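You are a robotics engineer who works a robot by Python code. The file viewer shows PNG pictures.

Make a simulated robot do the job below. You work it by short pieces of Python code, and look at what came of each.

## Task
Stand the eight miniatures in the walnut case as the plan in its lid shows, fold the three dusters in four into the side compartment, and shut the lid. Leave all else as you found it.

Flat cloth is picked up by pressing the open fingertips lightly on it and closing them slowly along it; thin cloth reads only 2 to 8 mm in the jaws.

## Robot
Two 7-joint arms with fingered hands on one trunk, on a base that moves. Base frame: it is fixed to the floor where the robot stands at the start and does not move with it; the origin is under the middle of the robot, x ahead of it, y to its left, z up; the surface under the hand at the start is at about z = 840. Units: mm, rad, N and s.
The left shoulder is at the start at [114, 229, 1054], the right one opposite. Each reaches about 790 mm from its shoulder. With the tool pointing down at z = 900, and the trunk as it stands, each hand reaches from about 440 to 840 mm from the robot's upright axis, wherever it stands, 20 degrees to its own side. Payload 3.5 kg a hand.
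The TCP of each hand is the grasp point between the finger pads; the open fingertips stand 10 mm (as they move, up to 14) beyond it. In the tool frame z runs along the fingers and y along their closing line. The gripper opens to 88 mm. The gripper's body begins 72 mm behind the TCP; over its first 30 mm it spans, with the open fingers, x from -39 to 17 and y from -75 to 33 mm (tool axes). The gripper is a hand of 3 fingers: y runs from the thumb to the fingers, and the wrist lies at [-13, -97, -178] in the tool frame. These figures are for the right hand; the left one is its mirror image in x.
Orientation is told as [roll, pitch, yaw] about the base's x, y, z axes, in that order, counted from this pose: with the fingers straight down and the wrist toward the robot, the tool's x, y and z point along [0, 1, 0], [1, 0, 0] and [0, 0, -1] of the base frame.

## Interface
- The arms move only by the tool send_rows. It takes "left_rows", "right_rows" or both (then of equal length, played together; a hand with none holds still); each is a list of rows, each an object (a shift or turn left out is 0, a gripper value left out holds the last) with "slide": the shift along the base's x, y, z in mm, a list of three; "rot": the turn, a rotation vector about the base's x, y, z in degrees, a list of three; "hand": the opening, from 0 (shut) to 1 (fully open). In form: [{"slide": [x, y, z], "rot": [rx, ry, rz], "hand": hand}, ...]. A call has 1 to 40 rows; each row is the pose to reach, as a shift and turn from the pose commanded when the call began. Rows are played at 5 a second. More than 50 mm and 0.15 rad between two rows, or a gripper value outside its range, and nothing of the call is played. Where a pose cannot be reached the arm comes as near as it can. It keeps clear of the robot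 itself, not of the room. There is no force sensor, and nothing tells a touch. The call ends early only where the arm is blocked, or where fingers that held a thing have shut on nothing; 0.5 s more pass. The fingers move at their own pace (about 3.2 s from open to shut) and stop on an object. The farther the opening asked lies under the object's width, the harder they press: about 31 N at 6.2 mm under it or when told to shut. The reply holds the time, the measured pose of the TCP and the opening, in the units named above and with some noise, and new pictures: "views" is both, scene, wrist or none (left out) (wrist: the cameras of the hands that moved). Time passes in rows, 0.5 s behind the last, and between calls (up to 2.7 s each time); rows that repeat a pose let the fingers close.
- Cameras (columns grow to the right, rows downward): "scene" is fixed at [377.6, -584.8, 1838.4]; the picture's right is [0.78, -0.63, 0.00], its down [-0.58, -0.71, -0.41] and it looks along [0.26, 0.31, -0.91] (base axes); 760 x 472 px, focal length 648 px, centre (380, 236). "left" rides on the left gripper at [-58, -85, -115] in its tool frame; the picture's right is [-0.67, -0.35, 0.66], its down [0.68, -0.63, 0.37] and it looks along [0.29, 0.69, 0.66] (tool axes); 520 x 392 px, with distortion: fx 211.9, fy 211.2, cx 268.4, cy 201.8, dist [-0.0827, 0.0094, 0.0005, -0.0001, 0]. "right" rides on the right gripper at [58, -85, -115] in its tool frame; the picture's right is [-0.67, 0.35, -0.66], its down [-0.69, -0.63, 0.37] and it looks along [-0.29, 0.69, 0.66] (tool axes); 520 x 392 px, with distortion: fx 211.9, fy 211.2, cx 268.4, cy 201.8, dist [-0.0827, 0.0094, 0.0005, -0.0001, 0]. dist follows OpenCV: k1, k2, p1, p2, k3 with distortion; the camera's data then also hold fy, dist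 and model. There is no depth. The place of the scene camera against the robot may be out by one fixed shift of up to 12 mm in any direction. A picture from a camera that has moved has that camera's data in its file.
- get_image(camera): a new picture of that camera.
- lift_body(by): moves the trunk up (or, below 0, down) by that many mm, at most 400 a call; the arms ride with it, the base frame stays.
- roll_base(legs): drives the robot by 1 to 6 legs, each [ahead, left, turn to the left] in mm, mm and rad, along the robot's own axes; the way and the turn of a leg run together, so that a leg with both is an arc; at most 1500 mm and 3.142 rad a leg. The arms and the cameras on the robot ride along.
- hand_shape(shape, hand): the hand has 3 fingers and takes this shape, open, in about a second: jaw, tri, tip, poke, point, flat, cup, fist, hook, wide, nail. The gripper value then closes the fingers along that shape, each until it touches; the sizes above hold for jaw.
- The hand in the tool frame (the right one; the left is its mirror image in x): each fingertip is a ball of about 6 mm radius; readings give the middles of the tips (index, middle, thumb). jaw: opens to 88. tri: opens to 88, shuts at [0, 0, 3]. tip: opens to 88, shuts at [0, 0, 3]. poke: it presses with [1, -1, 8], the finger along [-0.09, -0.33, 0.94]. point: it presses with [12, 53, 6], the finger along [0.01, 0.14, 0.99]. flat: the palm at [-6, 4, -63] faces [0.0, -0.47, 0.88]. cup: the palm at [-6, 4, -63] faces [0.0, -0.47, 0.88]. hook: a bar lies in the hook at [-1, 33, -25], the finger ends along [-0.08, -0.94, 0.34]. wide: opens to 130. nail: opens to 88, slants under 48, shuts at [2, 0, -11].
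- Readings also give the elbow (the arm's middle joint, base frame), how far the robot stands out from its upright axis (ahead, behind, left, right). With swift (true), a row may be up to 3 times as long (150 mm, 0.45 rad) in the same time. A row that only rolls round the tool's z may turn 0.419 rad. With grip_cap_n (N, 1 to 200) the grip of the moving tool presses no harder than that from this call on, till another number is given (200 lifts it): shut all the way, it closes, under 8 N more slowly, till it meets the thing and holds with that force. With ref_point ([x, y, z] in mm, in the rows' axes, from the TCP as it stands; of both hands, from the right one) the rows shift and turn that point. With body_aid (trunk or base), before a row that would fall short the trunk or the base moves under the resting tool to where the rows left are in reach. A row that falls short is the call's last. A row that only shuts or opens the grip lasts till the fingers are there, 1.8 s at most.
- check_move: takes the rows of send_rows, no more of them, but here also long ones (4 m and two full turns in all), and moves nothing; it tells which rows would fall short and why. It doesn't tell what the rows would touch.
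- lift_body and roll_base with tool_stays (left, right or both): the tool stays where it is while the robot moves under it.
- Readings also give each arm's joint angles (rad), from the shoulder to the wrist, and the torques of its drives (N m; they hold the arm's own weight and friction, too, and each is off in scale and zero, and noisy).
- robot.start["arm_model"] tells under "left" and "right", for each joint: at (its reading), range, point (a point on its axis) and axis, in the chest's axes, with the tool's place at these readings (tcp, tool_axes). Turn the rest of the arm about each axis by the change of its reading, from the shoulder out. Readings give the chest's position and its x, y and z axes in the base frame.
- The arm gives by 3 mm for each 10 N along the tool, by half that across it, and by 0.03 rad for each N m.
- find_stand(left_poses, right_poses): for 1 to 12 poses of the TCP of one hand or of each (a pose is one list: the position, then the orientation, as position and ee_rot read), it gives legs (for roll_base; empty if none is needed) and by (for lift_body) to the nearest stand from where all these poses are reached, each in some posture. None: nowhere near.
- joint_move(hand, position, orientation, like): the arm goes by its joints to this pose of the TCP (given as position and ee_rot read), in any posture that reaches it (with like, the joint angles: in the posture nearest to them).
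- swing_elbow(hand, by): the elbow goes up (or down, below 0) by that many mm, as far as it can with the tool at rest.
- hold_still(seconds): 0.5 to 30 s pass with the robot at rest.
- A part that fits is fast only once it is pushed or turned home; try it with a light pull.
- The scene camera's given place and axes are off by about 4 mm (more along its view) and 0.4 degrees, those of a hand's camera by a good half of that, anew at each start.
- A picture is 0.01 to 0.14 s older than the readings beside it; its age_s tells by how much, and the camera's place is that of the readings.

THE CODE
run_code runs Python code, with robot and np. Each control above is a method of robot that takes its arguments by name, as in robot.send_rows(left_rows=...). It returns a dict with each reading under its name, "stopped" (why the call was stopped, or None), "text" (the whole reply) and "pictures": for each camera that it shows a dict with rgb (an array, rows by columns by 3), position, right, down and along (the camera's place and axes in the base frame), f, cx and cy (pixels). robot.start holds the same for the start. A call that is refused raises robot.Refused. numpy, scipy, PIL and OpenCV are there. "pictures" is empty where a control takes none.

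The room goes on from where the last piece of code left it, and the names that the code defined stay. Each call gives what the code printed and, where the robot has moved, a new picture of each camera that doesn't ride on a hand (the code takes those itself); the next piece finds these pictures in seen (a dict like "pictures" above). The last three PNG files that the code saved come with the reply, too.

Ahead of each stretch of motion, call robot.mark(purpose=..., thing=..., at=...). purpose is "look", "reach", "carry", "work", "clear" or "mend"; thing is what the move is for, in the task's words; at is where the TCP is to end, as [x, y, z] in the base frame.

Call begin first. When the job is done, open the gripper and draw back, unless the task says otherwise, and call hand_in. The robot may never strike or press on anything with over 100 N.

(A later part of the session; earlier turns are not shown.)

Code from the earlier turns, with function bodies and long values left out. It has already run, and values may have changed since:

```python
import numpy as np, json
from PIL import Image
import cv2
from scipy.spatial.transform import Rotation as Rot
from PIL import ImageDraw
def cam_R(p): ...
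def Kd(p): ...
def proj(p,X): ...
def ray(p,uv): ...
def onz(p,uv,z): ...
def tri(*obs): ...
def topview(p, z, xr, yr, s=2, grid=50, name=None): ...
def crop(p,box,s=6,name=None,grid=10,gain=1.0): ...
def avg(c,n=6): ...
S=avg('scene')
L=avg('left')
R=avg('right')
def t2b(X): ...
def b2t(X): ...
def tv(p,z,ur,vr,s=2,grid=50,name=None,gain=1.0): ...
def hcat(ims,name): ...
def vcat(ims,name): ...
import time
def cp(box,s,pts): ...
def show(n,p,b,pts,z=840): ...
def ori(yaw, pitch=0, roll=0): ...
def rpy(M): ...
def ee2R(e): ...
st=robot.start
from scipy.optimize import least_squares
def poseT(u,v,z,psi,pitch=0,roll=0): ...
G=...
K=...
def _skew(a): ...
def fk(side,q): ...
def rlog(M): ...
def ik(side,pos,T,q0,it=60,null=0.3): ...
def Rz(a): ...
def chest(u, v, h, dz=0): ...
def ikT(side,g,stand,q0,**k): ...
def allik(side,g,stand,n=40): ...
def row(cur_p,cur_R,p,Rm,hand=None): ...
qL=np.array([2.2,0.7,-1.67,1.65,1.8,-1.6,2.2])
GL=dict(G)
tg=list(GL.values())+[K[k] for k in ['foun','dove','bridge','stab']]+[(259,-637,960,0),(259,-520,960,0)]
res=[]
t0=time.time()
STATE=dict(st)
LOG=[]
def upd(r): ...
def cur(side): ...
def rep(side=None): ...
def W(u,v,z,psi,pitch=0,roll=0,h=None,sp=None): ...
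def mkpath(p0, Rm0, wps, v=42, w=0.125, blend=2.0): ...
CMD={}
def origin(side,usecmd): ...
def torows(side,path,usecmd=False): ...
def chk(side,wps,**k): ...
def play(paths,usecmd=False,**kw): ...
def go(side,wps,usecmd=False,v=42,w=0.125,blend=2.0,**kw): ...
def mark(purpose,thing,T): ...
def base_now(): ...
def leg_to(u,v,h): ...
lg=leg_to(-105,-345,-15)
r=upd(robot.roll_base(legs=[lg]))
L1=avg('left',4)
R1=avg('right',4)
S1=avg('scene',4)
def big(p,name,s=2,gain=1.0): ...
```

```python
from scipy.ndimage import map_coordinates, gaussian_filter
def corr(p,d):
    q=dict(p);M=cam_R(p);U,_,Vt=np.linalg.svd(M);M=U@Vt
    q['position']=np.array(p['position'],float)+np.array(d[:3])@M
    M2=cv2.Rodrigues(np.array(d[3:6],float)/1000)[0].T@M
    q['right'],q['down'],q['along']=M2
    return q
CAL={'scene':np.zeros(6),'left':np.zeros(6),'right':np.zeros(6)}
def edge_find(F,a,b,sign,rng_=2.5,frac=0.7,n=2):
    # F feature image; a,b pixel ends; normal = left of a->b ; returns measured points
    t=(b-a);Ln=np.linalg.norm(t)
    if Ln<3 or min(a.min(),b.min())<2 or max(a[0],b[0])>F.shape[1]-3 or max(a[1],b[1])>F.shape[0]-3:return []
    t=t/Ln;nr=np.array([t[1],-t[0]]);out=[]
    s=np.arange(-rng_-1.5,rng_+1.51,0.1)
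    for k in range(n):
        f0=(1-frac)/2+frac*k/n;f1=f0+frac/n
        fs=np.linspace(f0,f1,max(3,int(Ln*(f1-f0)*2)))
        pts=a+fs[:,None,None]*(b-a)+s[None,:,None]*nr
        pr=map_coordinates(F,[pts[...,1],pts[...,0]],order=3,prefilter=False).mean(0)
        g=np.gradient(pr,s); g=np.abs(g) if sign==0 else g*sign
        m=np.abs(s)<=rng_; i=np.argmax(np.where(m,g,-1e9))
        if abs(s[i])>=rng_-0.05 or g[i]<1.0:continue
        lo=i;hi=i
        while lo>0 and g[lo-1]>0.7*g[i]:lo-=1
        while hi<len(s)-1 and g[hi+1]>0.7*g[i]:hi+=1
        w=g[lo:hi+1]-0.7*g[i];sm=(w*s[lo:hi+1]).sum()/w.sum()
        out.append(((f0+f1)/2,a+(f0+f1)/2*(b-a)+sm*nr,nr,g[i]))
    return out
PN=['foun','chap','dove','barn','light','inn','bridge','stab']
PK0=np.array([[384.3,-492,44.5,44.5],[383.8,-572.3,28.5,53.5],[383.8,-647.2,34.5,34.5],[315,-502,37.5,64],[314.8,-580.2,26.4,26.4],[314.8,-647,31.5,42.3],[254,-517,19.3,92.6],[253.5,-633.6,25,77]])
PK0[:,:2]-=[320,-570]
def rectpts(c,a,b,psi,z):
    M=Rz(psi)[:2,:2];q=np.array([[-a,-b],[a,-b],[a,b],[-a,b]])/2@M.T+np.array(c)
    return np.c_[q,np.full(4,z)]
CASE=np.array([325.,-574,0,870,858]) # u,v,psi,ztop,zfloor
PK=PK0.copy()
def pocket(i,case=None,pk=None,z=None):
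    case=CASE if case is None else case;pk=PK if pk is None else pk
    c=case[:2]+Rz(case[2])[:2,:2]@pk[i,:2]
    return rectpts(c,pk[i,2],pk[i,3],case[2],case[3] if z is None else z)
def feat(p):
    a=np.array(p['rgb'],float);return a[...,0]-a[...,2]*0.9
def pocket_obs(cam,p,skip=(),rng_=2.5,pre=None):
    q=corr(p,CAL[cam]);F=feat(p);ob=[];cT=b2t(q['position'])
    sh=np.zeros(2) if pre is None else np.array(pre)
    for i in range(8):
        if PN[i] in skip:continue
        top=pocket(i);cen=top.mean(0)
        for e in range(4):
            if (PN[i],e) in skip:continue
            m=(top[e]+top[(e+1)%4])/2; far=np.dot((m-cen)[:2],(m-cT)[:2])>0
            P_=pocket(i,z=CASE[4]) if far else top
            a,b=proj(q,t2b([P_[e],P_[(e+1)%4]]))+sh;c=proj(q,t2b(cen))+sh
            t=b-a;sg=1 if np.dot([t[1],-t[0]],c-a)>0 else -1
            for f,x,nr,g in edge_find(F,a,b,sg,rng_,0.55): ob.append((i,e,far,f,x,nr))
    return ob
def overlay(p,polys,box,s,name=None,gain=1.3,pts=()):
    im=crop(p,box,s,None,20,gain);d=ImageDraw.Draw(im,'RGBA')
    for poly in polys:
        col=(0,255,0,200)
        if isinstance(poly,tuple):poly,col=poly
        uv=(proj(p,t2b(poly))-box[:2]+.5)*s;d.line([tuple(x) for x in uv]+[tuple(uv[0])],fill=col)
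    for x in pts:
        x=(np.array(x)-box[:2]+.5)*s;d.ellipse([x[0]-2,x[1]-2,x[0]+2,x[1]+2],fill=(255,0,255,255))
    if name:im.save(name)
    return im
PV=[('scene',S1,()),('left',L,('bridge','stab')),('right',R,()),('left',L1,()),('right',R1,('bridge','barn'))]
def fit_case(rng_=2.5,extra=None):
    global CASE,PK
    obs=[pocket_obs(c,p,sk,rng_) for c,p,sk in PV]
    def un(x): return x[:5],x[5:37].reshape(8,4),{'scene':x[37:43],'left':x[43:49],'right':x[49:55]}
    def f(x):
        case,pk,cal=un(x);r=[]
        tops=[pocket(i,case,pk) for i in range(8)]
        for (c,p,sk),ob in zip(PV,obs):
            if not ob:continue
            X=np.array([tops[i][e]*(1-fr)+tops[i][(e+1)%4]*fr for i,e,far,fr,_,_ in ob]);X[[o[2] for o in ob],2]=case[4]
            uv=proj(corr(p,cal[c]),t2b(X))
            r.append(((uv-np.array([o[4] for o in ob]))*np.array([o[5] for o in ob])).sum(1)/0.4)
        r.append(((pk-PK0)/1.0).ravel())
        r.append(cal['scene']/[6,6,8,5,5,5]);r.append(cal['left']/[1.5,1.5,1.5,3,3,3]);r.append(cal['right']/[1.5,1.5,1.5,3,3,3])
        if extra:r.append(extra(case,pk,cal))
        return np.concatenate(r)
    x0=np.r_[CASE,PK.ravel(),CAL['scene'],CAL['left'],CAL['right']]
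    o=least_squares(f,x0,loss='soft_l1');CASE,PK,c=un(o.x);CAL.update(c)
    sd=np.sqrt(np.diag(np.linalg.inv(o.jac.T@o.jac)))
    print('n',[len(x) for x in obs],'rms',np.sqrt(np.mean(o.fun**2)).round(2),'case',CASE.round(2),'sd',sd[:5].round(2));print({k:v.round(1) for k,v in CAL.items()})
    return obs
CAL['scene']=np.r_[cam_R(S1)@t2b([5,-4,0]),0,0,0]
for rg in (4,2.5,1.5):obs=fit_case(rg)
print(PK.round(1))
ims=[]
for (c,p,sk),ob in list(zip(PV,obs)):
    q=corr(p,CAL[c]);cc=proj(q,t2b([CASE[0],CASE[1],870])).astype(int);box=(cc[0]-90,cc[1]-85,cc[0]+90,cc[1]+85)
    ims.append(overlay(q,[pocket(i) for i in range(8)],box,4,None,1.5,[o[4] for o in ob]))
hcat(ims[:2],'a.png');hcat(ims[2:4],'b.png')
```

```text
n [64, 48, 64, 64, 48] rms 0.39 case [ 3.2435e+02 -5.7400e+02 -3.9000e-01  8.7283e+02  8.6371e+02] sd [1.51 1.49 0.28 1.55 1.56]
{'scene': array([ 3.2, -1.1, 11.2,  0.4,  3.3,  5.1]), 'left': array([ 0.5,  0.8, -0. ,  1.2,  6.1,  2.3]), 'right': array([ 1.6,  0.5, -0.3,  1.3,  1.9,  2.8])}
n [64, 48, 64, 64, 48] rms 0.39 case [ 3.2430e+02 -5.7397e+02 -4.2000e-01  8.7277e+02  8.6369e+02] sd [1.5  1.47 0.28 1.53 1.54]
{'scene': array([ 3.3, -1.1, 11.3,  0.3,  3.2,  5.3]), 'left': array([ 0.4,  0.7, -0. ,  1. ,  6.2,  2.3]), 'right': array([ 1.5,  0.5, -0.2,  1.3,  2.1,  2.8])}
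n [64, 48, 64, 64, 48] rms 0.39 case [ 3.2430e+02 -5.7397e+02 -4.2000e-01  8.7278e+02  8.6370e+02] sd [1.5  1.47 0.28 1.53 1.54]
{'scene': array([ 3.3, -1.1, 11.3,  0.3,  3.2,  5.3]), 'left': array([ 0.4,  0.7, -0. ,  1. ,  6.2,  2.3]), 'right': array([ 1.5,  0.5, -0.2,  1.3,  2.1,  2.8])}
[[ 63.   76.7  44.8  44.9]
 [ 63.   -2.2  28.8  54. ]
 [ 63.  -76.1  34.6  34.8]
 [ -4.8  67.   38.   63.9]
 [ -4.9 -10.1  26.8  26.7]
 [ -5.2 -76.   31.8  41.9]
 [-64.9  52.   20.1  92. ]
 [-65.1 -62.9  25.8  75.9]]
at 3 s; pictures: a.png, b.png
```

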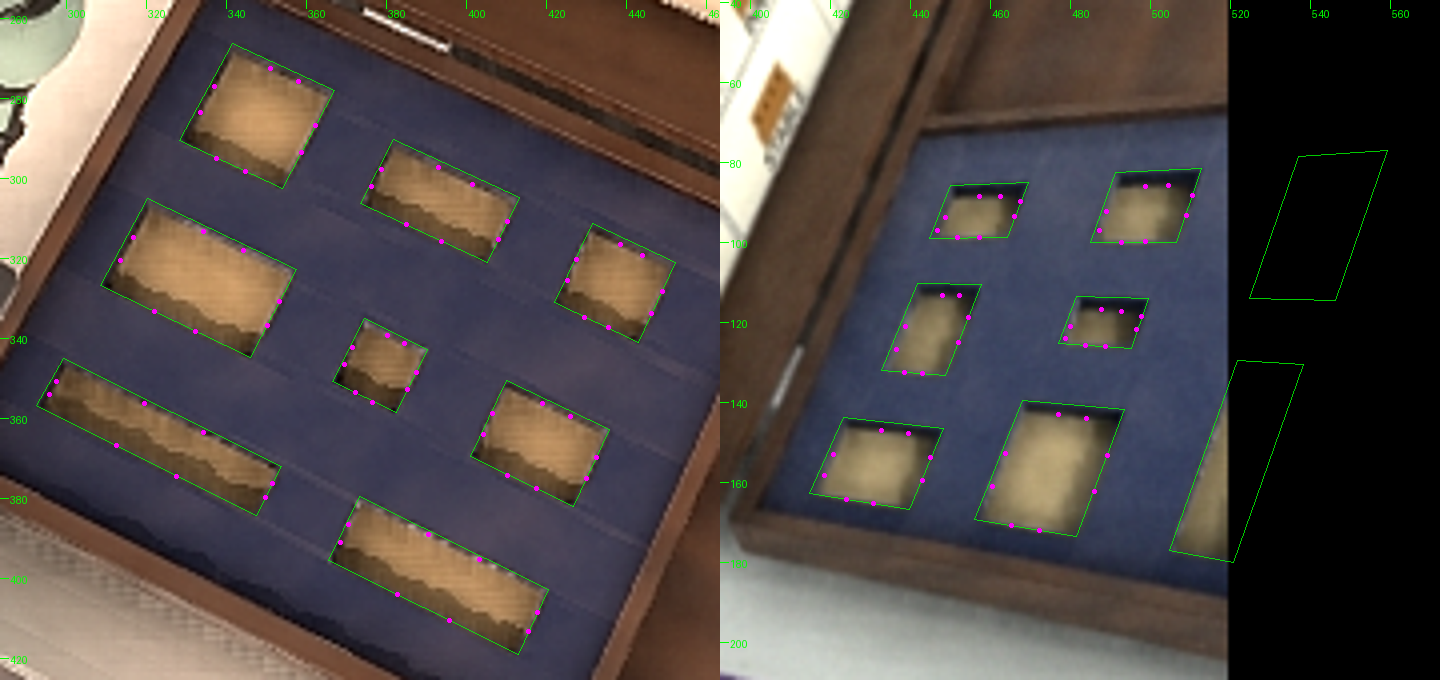

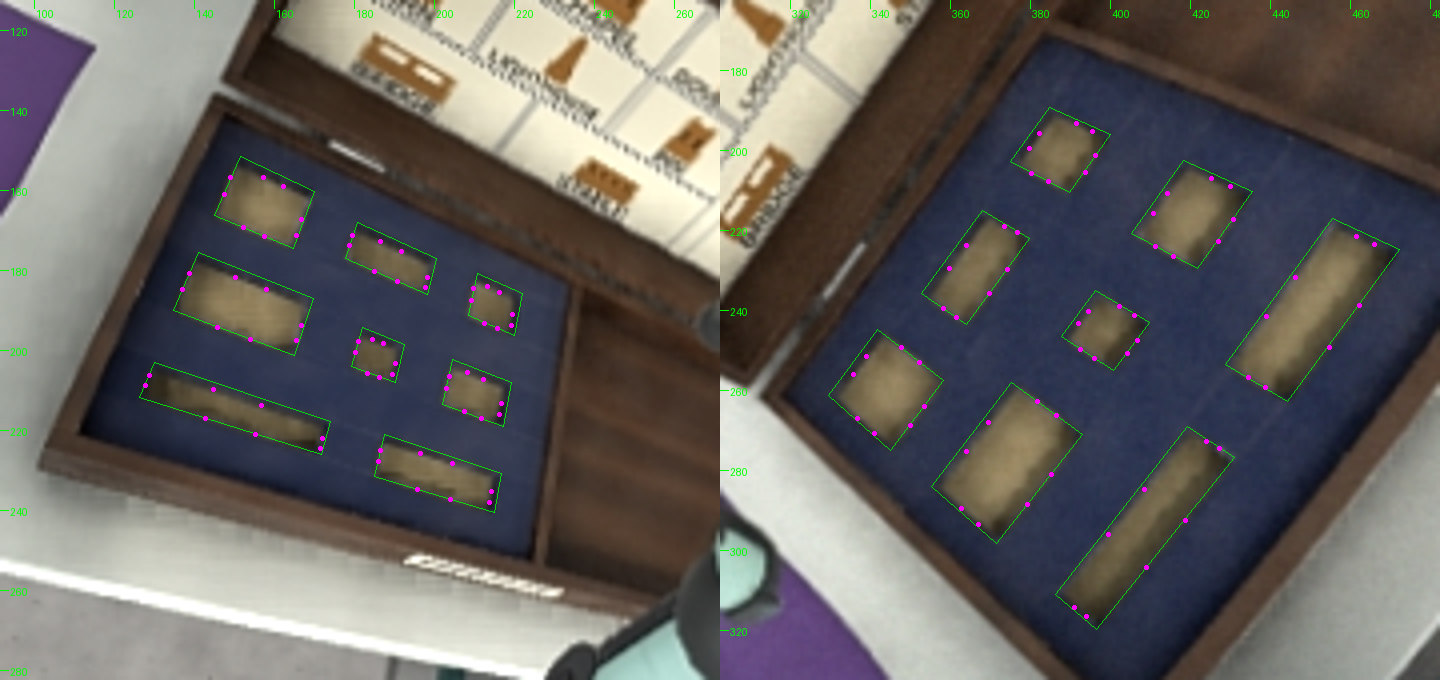

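```python
c_=lambda c,p:corr(p,CAL[c])
print([ (b2t(x[0]).round(1),x[1]) for x in [tri((c_('scene',S),(307,224.5)),(c_('left',L),(375.5,202.5)),(c_('right',R),(115.5,124))),tri((c_('scene',S),(173,161.5)),(c_('left',L),(320.5,308.5)),(c_('left',L1),(241,353.5)))]])
ZT=841.;HP=16.
M={'barn':[543,-345,13.5,34,60],'dove':[566,-205,33,31,31],'foun':[637,-175,-3.5,41,41],'stab':[701,-270,-49,22,72],'bridge':[686,-397,-9,16,88],'inn':[537,-18,68,28,38],'light':[530,155,20,23,23]}
M={k:np.array(v,float) for k,v in M.items()}
from scipy.spatial import ConvexHull
def boxpts(m,zt=None,hp=None):
    zt=ZT if zt is None else zt;hp=HP if hp is None else hp
    return np.r_[rectpts(m[:2],m[3],m[4],m[2],zt),rectpts(m[:2],m[3],m[4],m[2],zt+hp)]
def boxpolys(m,zt=None):
    B=boxpts(m,zt);return [B[:4],B[4:]]+[B[[i,i+4]] for i in range(4)]
def mini_view(n,views,s=8,half=22,obs=None):
    ims=[]
    for j,(c,p) in enumerate(views):
        q=c_(c,p);cc=proj(q,t2b([M[n][0],M[n][1],ZT+20])).astype(int)
        if not(0<cc[0]<p['rgb'].shape[1] and 0<cc[1]<p['rgb'].shape[0]):continue
        ims.append(overlay(q,[(x,(0,255,0,130)) for x in boxpolys(M[n])],(cc[0]-half,cc[1]-half,cc[0]+half,cc[1]+half),s,None,1.3,[o[3] for o in obs[j]] if obs else ()))
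    return ims
hcat([crop(S1,(45,55,100,110),12,None,10,1.3),tv(c_('scene',S1),ZT,(480,620),(100,260),4.7,20,None,1.3)],'a.png')
tv(c_('left',L1),ZT,(450,950),(-450,300),2,50,'b.png',1.3)
tv(c_('scene',S1),ZT,(450,950),(-450,300),2,50,'c.png',1.2)
```

```text
[(array([ 463.4, -380.8,  841.7]), [0.7, 0.3, 0.4]), (array([ 469.3, -111.4,  838. ]), [0.6, 0.4, 0.3])]
at 3 s; pictures: a.png, b.png, c.png
```

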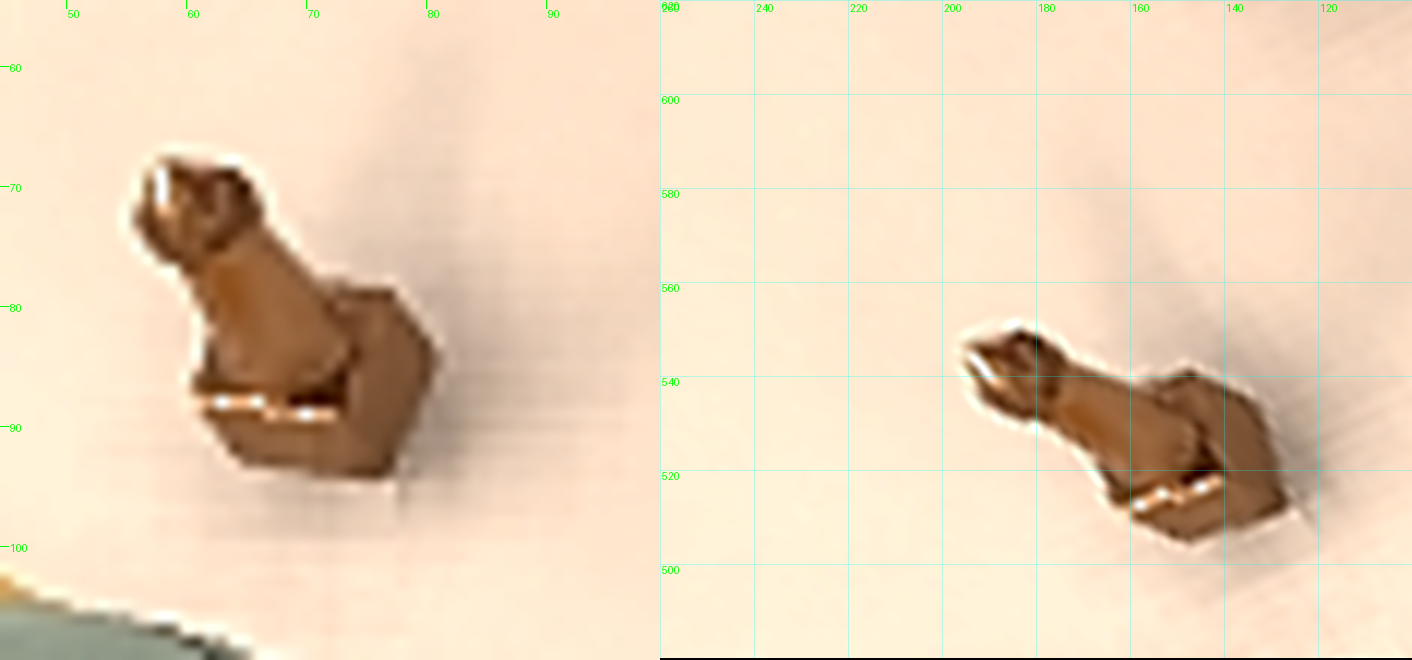

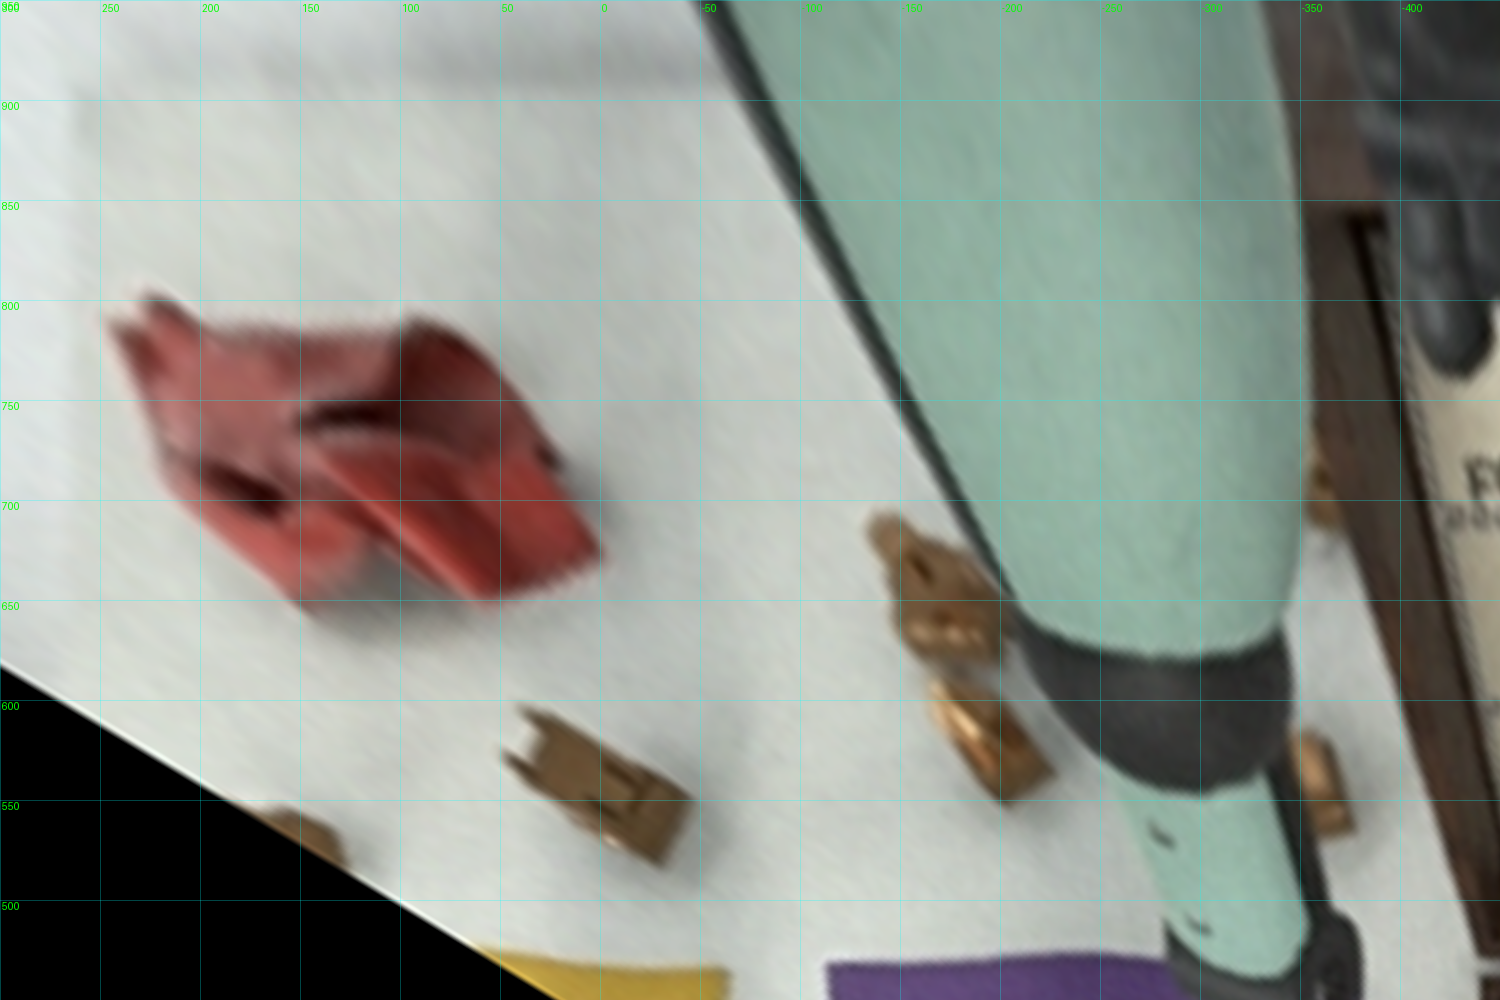

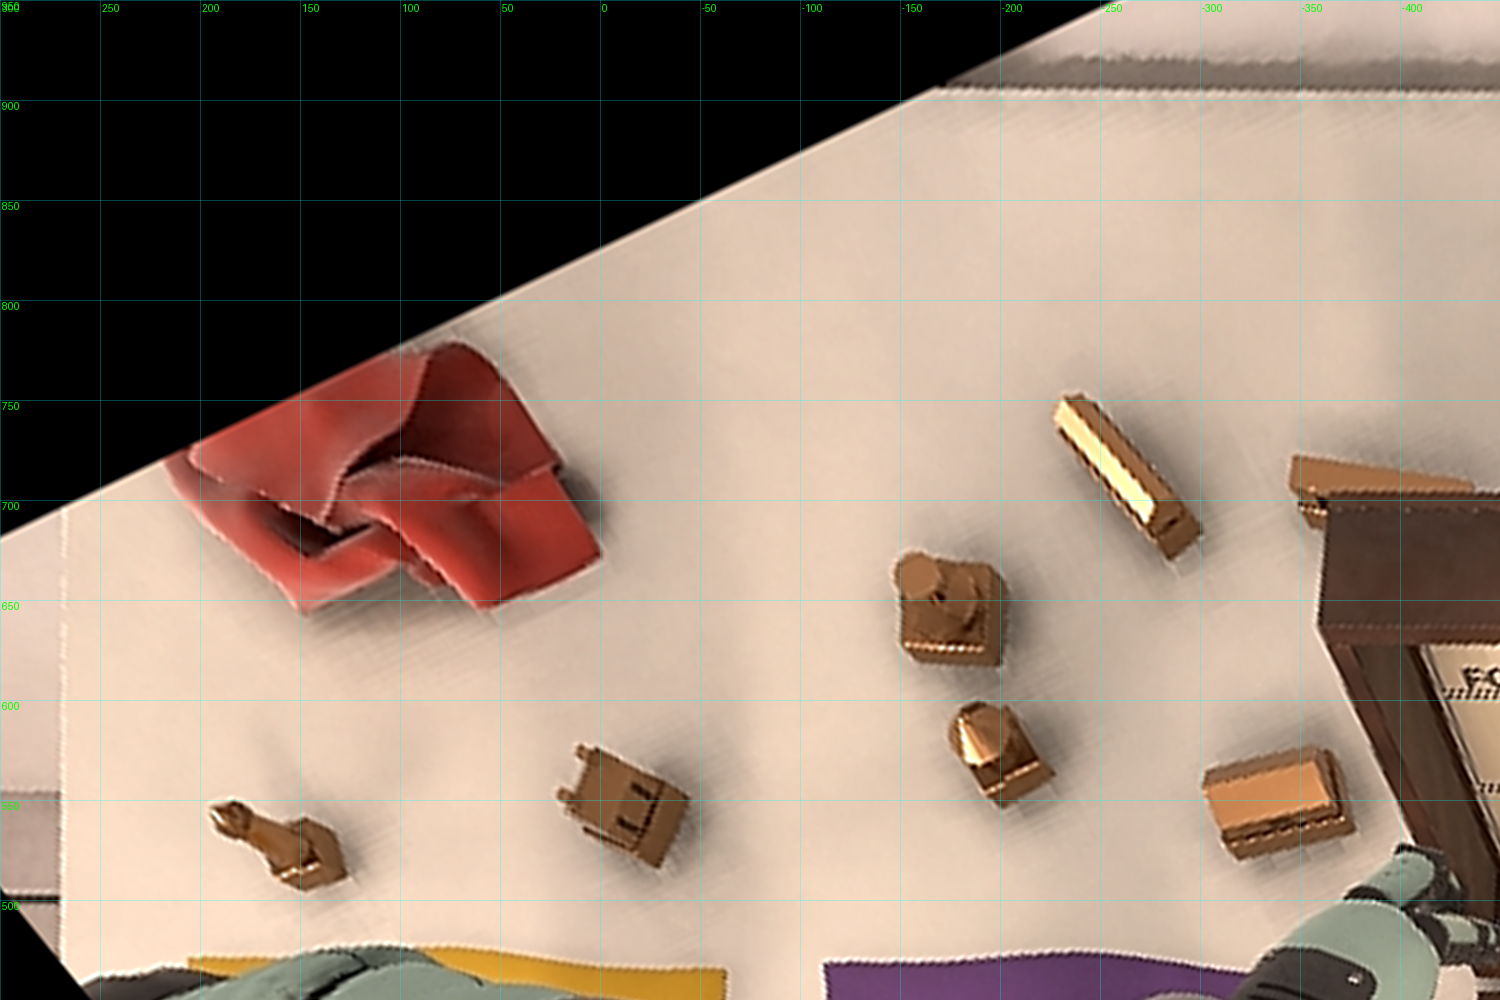

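```python
M['light']=np.array([519,141,20,23,23.])
def featm(p):
    a=np.array(p['rgb'],float);return -(a[...,2]+0.3*a[...,1])/1.3
def mini_obs(n,cam,p,rng_=2.5,bottom_only=False):
    q=c_(cam,p);F=featm(p);B=boxpts(M[n]);uv=proj(q,t2b(B));ob=[]
    if (uv<3).any() or (uv[:,0]>F.shape[1]-4).any() or (uv[:,1]>F.shape[0]-4).any():return ob
    hv=ConvexHull(uv).vertices;c=uv.mean(0)
    for i,j in zip(hv,np.roll(hv,-1)):
        if i>=4 and j>=4: continue
        a,b=uv[i],uv[j];t=b-a;sg=1 if np.dot([t[1],-t[0]],c-a)>0 else -1
        for f,x,nr,g in edge_find(F,a,b,sg,rng_,0.7,2 if (i<4 and j<4) else 1):
            if g>8: ob.append((i,j,f,x,nr))
    return ob
MS0={k:v[3:].copy() for k,v in M.items()}
def fit_mini(n,views,rngs=(3,2,1.5),prior=None):
    for rg in rngs:
        obs=[mini_obs(n,c,p,rg) for c,p in views];m0=M[n].copy()
        def f(m):
            B=boxpts(m);r=[(m[3:]-MS0[n])/0.7,(m[:3]-m0[:3])/10]
            for (c,p),ob in zip(views,obs):
                if ob:
                    uv=proj(c_(c,p),t2b([B[i]*(1-fr)+B[j]*fr for i,j,fr,_,_ in ob]))
                    r.append(((uv-np.array([o[3] for o in ob]))*np.array([o[4] for o in ob])).sum(1)/0.4)
            return np.concatenate(r)
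        o=least_squares(f,m0,loss='soft_l1');M[n]=o.x
    print(n,M[n].round(1),[len(x) for x in obs],'rms',np.sqrt(np.mean(o.fun**2)).round(2))
    return obs
MV={'barn':[('scene',S),('left',L),('right',R)],'dove':[('scene',S),('left',L),('right',R)],'foun':[('scene',S),('left',L)],'stab':[('scene',S),('left',L),('right',R)],'bridge':[('left',L),('right',R)],'inn':[('scene',S1),('left',L),('left',L1)],'light':[('scene',S1)]}
ZT=840.
rowsI=[]
for n in M:
    ob=fit_mini(n,MV[n]);rowsI.append(hcat(mini_view(n,MV[n],6,22,ob),None))
hcat([vcat(rowsI[:4],None),vcat(rowsI[4:],None)],'a.png')
```

```text
barn [ 543.7 -344.5   12.5   34.    60.5] [5, 6, 4] rms 0.37
dove [ 567.4 -206.    32.1   30.9   30.8] [6, 6, 6] rms 1.0
foun [ 638.7 -181.1   -2.5   41.3   41.2] [6, 6] rms 0.43
stab [ 704.3 -269.5  -48.    21.9   72. ] [6, 6, 6] rms 0.39
bridge [ 687.3 -400.5   -8.3   16.    88.1] [6, 3] rms 0.32
inn [539.6 -24.4  65.7  28.1  38.1] [6, 6, 6] rms 0.76
light [519.3 140.9  15.8  23.3  23.3] [6] rms 0.34
at 3 s; pictures: a.png
```

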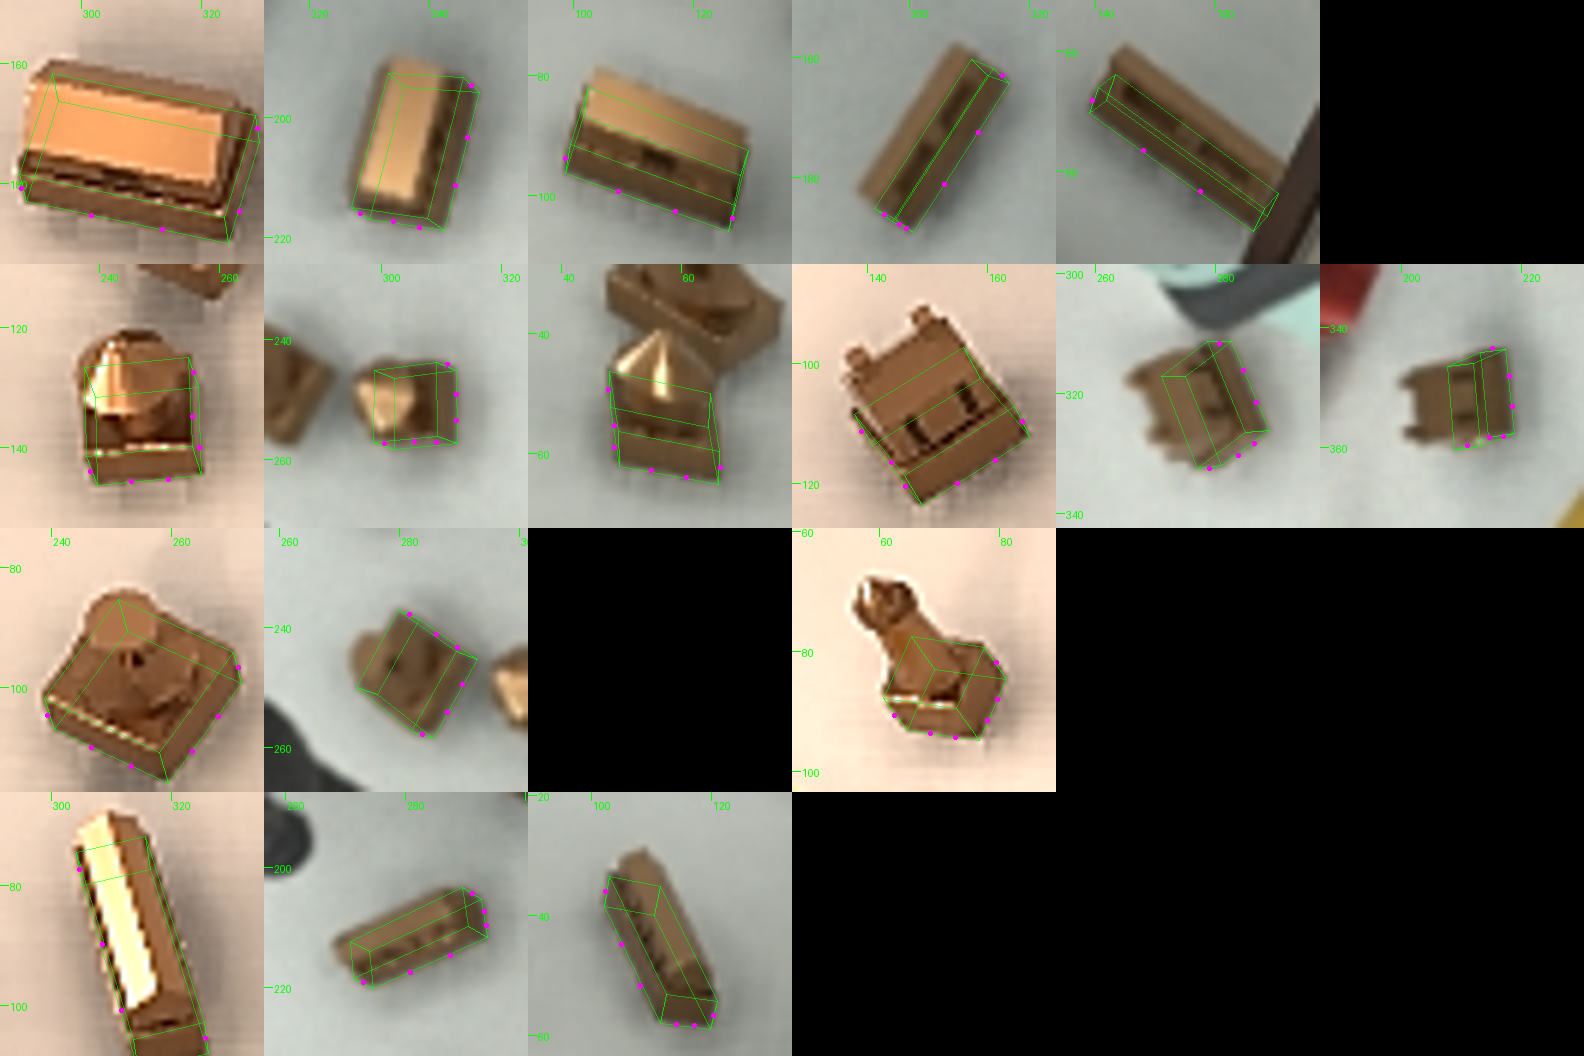

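```python
def plane(p,o,ex,ey,xr,yr,s=4,grid=10,gain=1.3):
    xs=np.arange(xr[0],xr[1],1/s);ys=np.arange(yr[1],yr[0],-1/s)
    X=np.array(o,float)+ys[:,None,None]*np.array(ey,float)+xs[None,:,None]*np.array(ex,float)
    uv=proj(p,t2b(X)).astype(np.float32)
    im=Image.fromarray(cv2.remap(np.clip(np.array(p['rgb'],float)*gain,0,255).astype(np.uint8),uv[...,0],uv[...,1],cv2.INTER_CUBIC))
    if grid:
        d=ImageDraw.Draw(im,'RGBA')
        for y in range(int(np.ceil(yr[0]/grid))*grid,int(yr[1])+1,grid):
            d.line([(0,(yr[1]-y)*s),(im.width,(yr[1]-y)*s)],fill=(0,255,255,60)); d.text((2,(yr[1]-y)*s),str(y),fill=(0,255,0,255))
        for x in range(int(np.ceil(xr[0]/grid))*grid,int(xr[1])+1,grid):
            d.line([((x-xr[0])*s,0),((x-xr[0])*s,im.height)],fill=(0,255,255,60)); d.text(((x-xr[0])*s+2,2),str(x),fill=(0,255,0,255))
    return im
a=np.radians(13)
vcat([plane(c_('right',R),[503,-445,875],[0,-1,0],[np.sin(a),0,np.cos(a)],(0,480),(0,230),3,0),plane(c_('right',R1),[209,-600,840],[0,-1,0],[0,0,1],(0,160),(0,50),6,0)],'a.png')
ims=[]
for n,c,p in [('dove','right',R),('foun','right',R),('barn','right',R),('inn','left',L1),('light','scene',S1),('stab','left',L),('bridge','left',L)]:
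    m=M[n];q=c_(c,p);d=m[:2]-b2t(q['position'])[:2];d/=np.linalg.norm(d)
    ims.append(plane(q,[m[0],m[1],ZT],[d[1],-d[0],0],[0,0,1],(-40,40),(-30,90),4.5,10))
vcat([hcat(ims[:4],None),hcat(ims[4:],None)],'b.png')
```

```text
at 3 s; pictures: a.png, b.png
```

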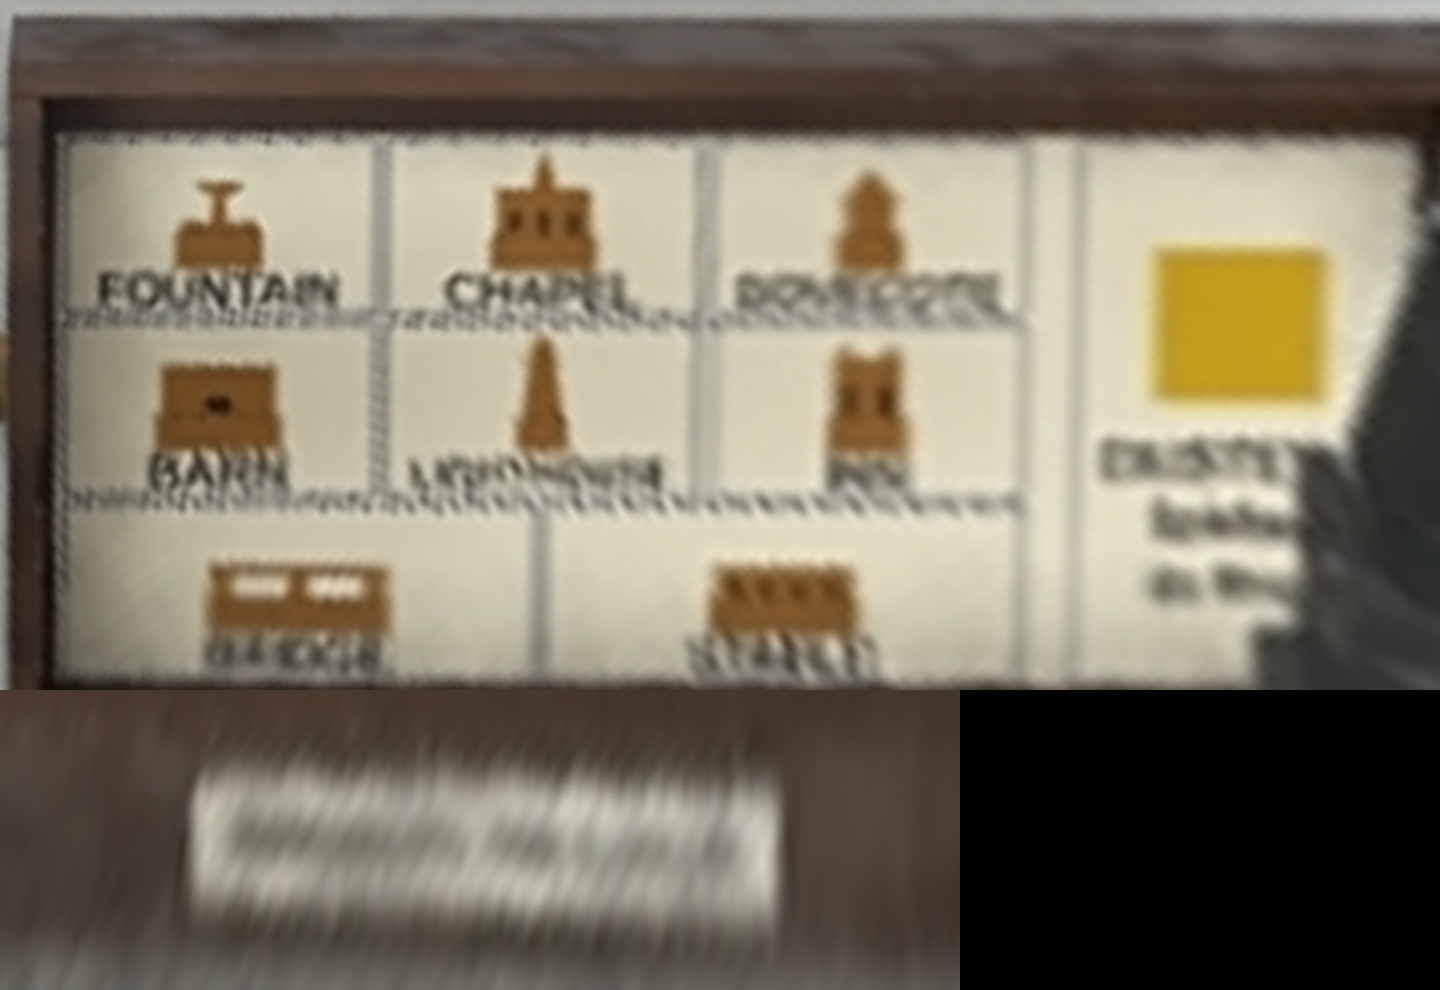

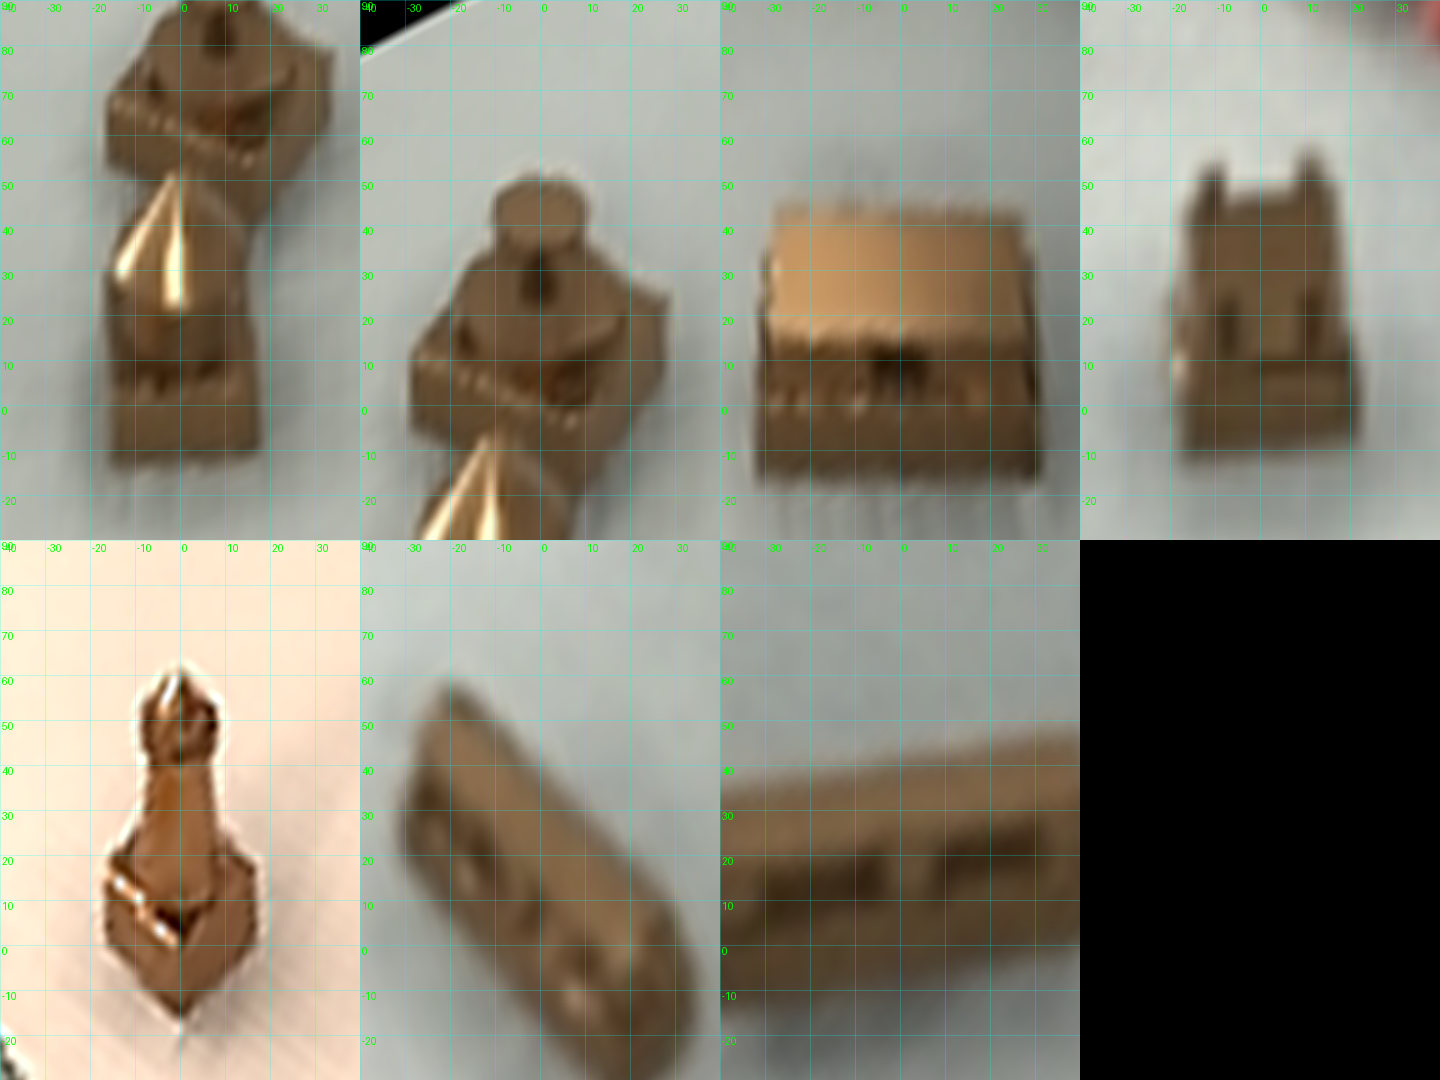

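```python
def gpose(n,z,dx=0,psi=None,h=None,sp=None):
    m=M[n];psi=m[2] if psi is None else psi
    c=m[:2]+Rz(psi)[:2,:2]@[0,-1.2+dx]   # the middle of the three tips lies 1.2 mm left of the TCP
    return W(c[0],c[1],z,psi,h=h,sp=sp)
wp=[W(440,-300,1040,15,h=48),gpose('dove',925)]
print(chk('left',wp+[gpose('dove',856)]))
mark('reach','dovecote',[567,-206,856])
r=go('left',wp)
print(STATE['left_fingertips'])
L2=avg('left',4);big(L2,'a.png')
ob=fit_mini('dove',[('left',L2)]);hcat(mini_view('dove',[('left',L2)],8,45,ob)+mini_view('foun',[('left',L2)],8,45),'b.png')
```

```text
every row is in reach
left fingertips at the last pose, as now bent (base frame): [[631.0, 93.0, 856.0], [620.0, 102.0, 855.0], [573.0, 13.0, 856.0]]
left T [ 567.5 -204.3  925.9] roll,pitch,psi [ 0.1 -0.3 32. ] w 46.8 q [ 2.04  1.32 -1.64  1.77  1.8  -1.82  2.29] elbT [ 318.   -5. 1138.]
t 6.6 stopped None
[[-4.7, 29.0, 3.2], [9.1, 29.7, 3.1], [0.4, -30.0, 3.2]]
dove [ 564.4 -203.8   32.6   31.    31. ] [2] rms 0.01
at 7 s; pictures: scene, a.png, b.png
```

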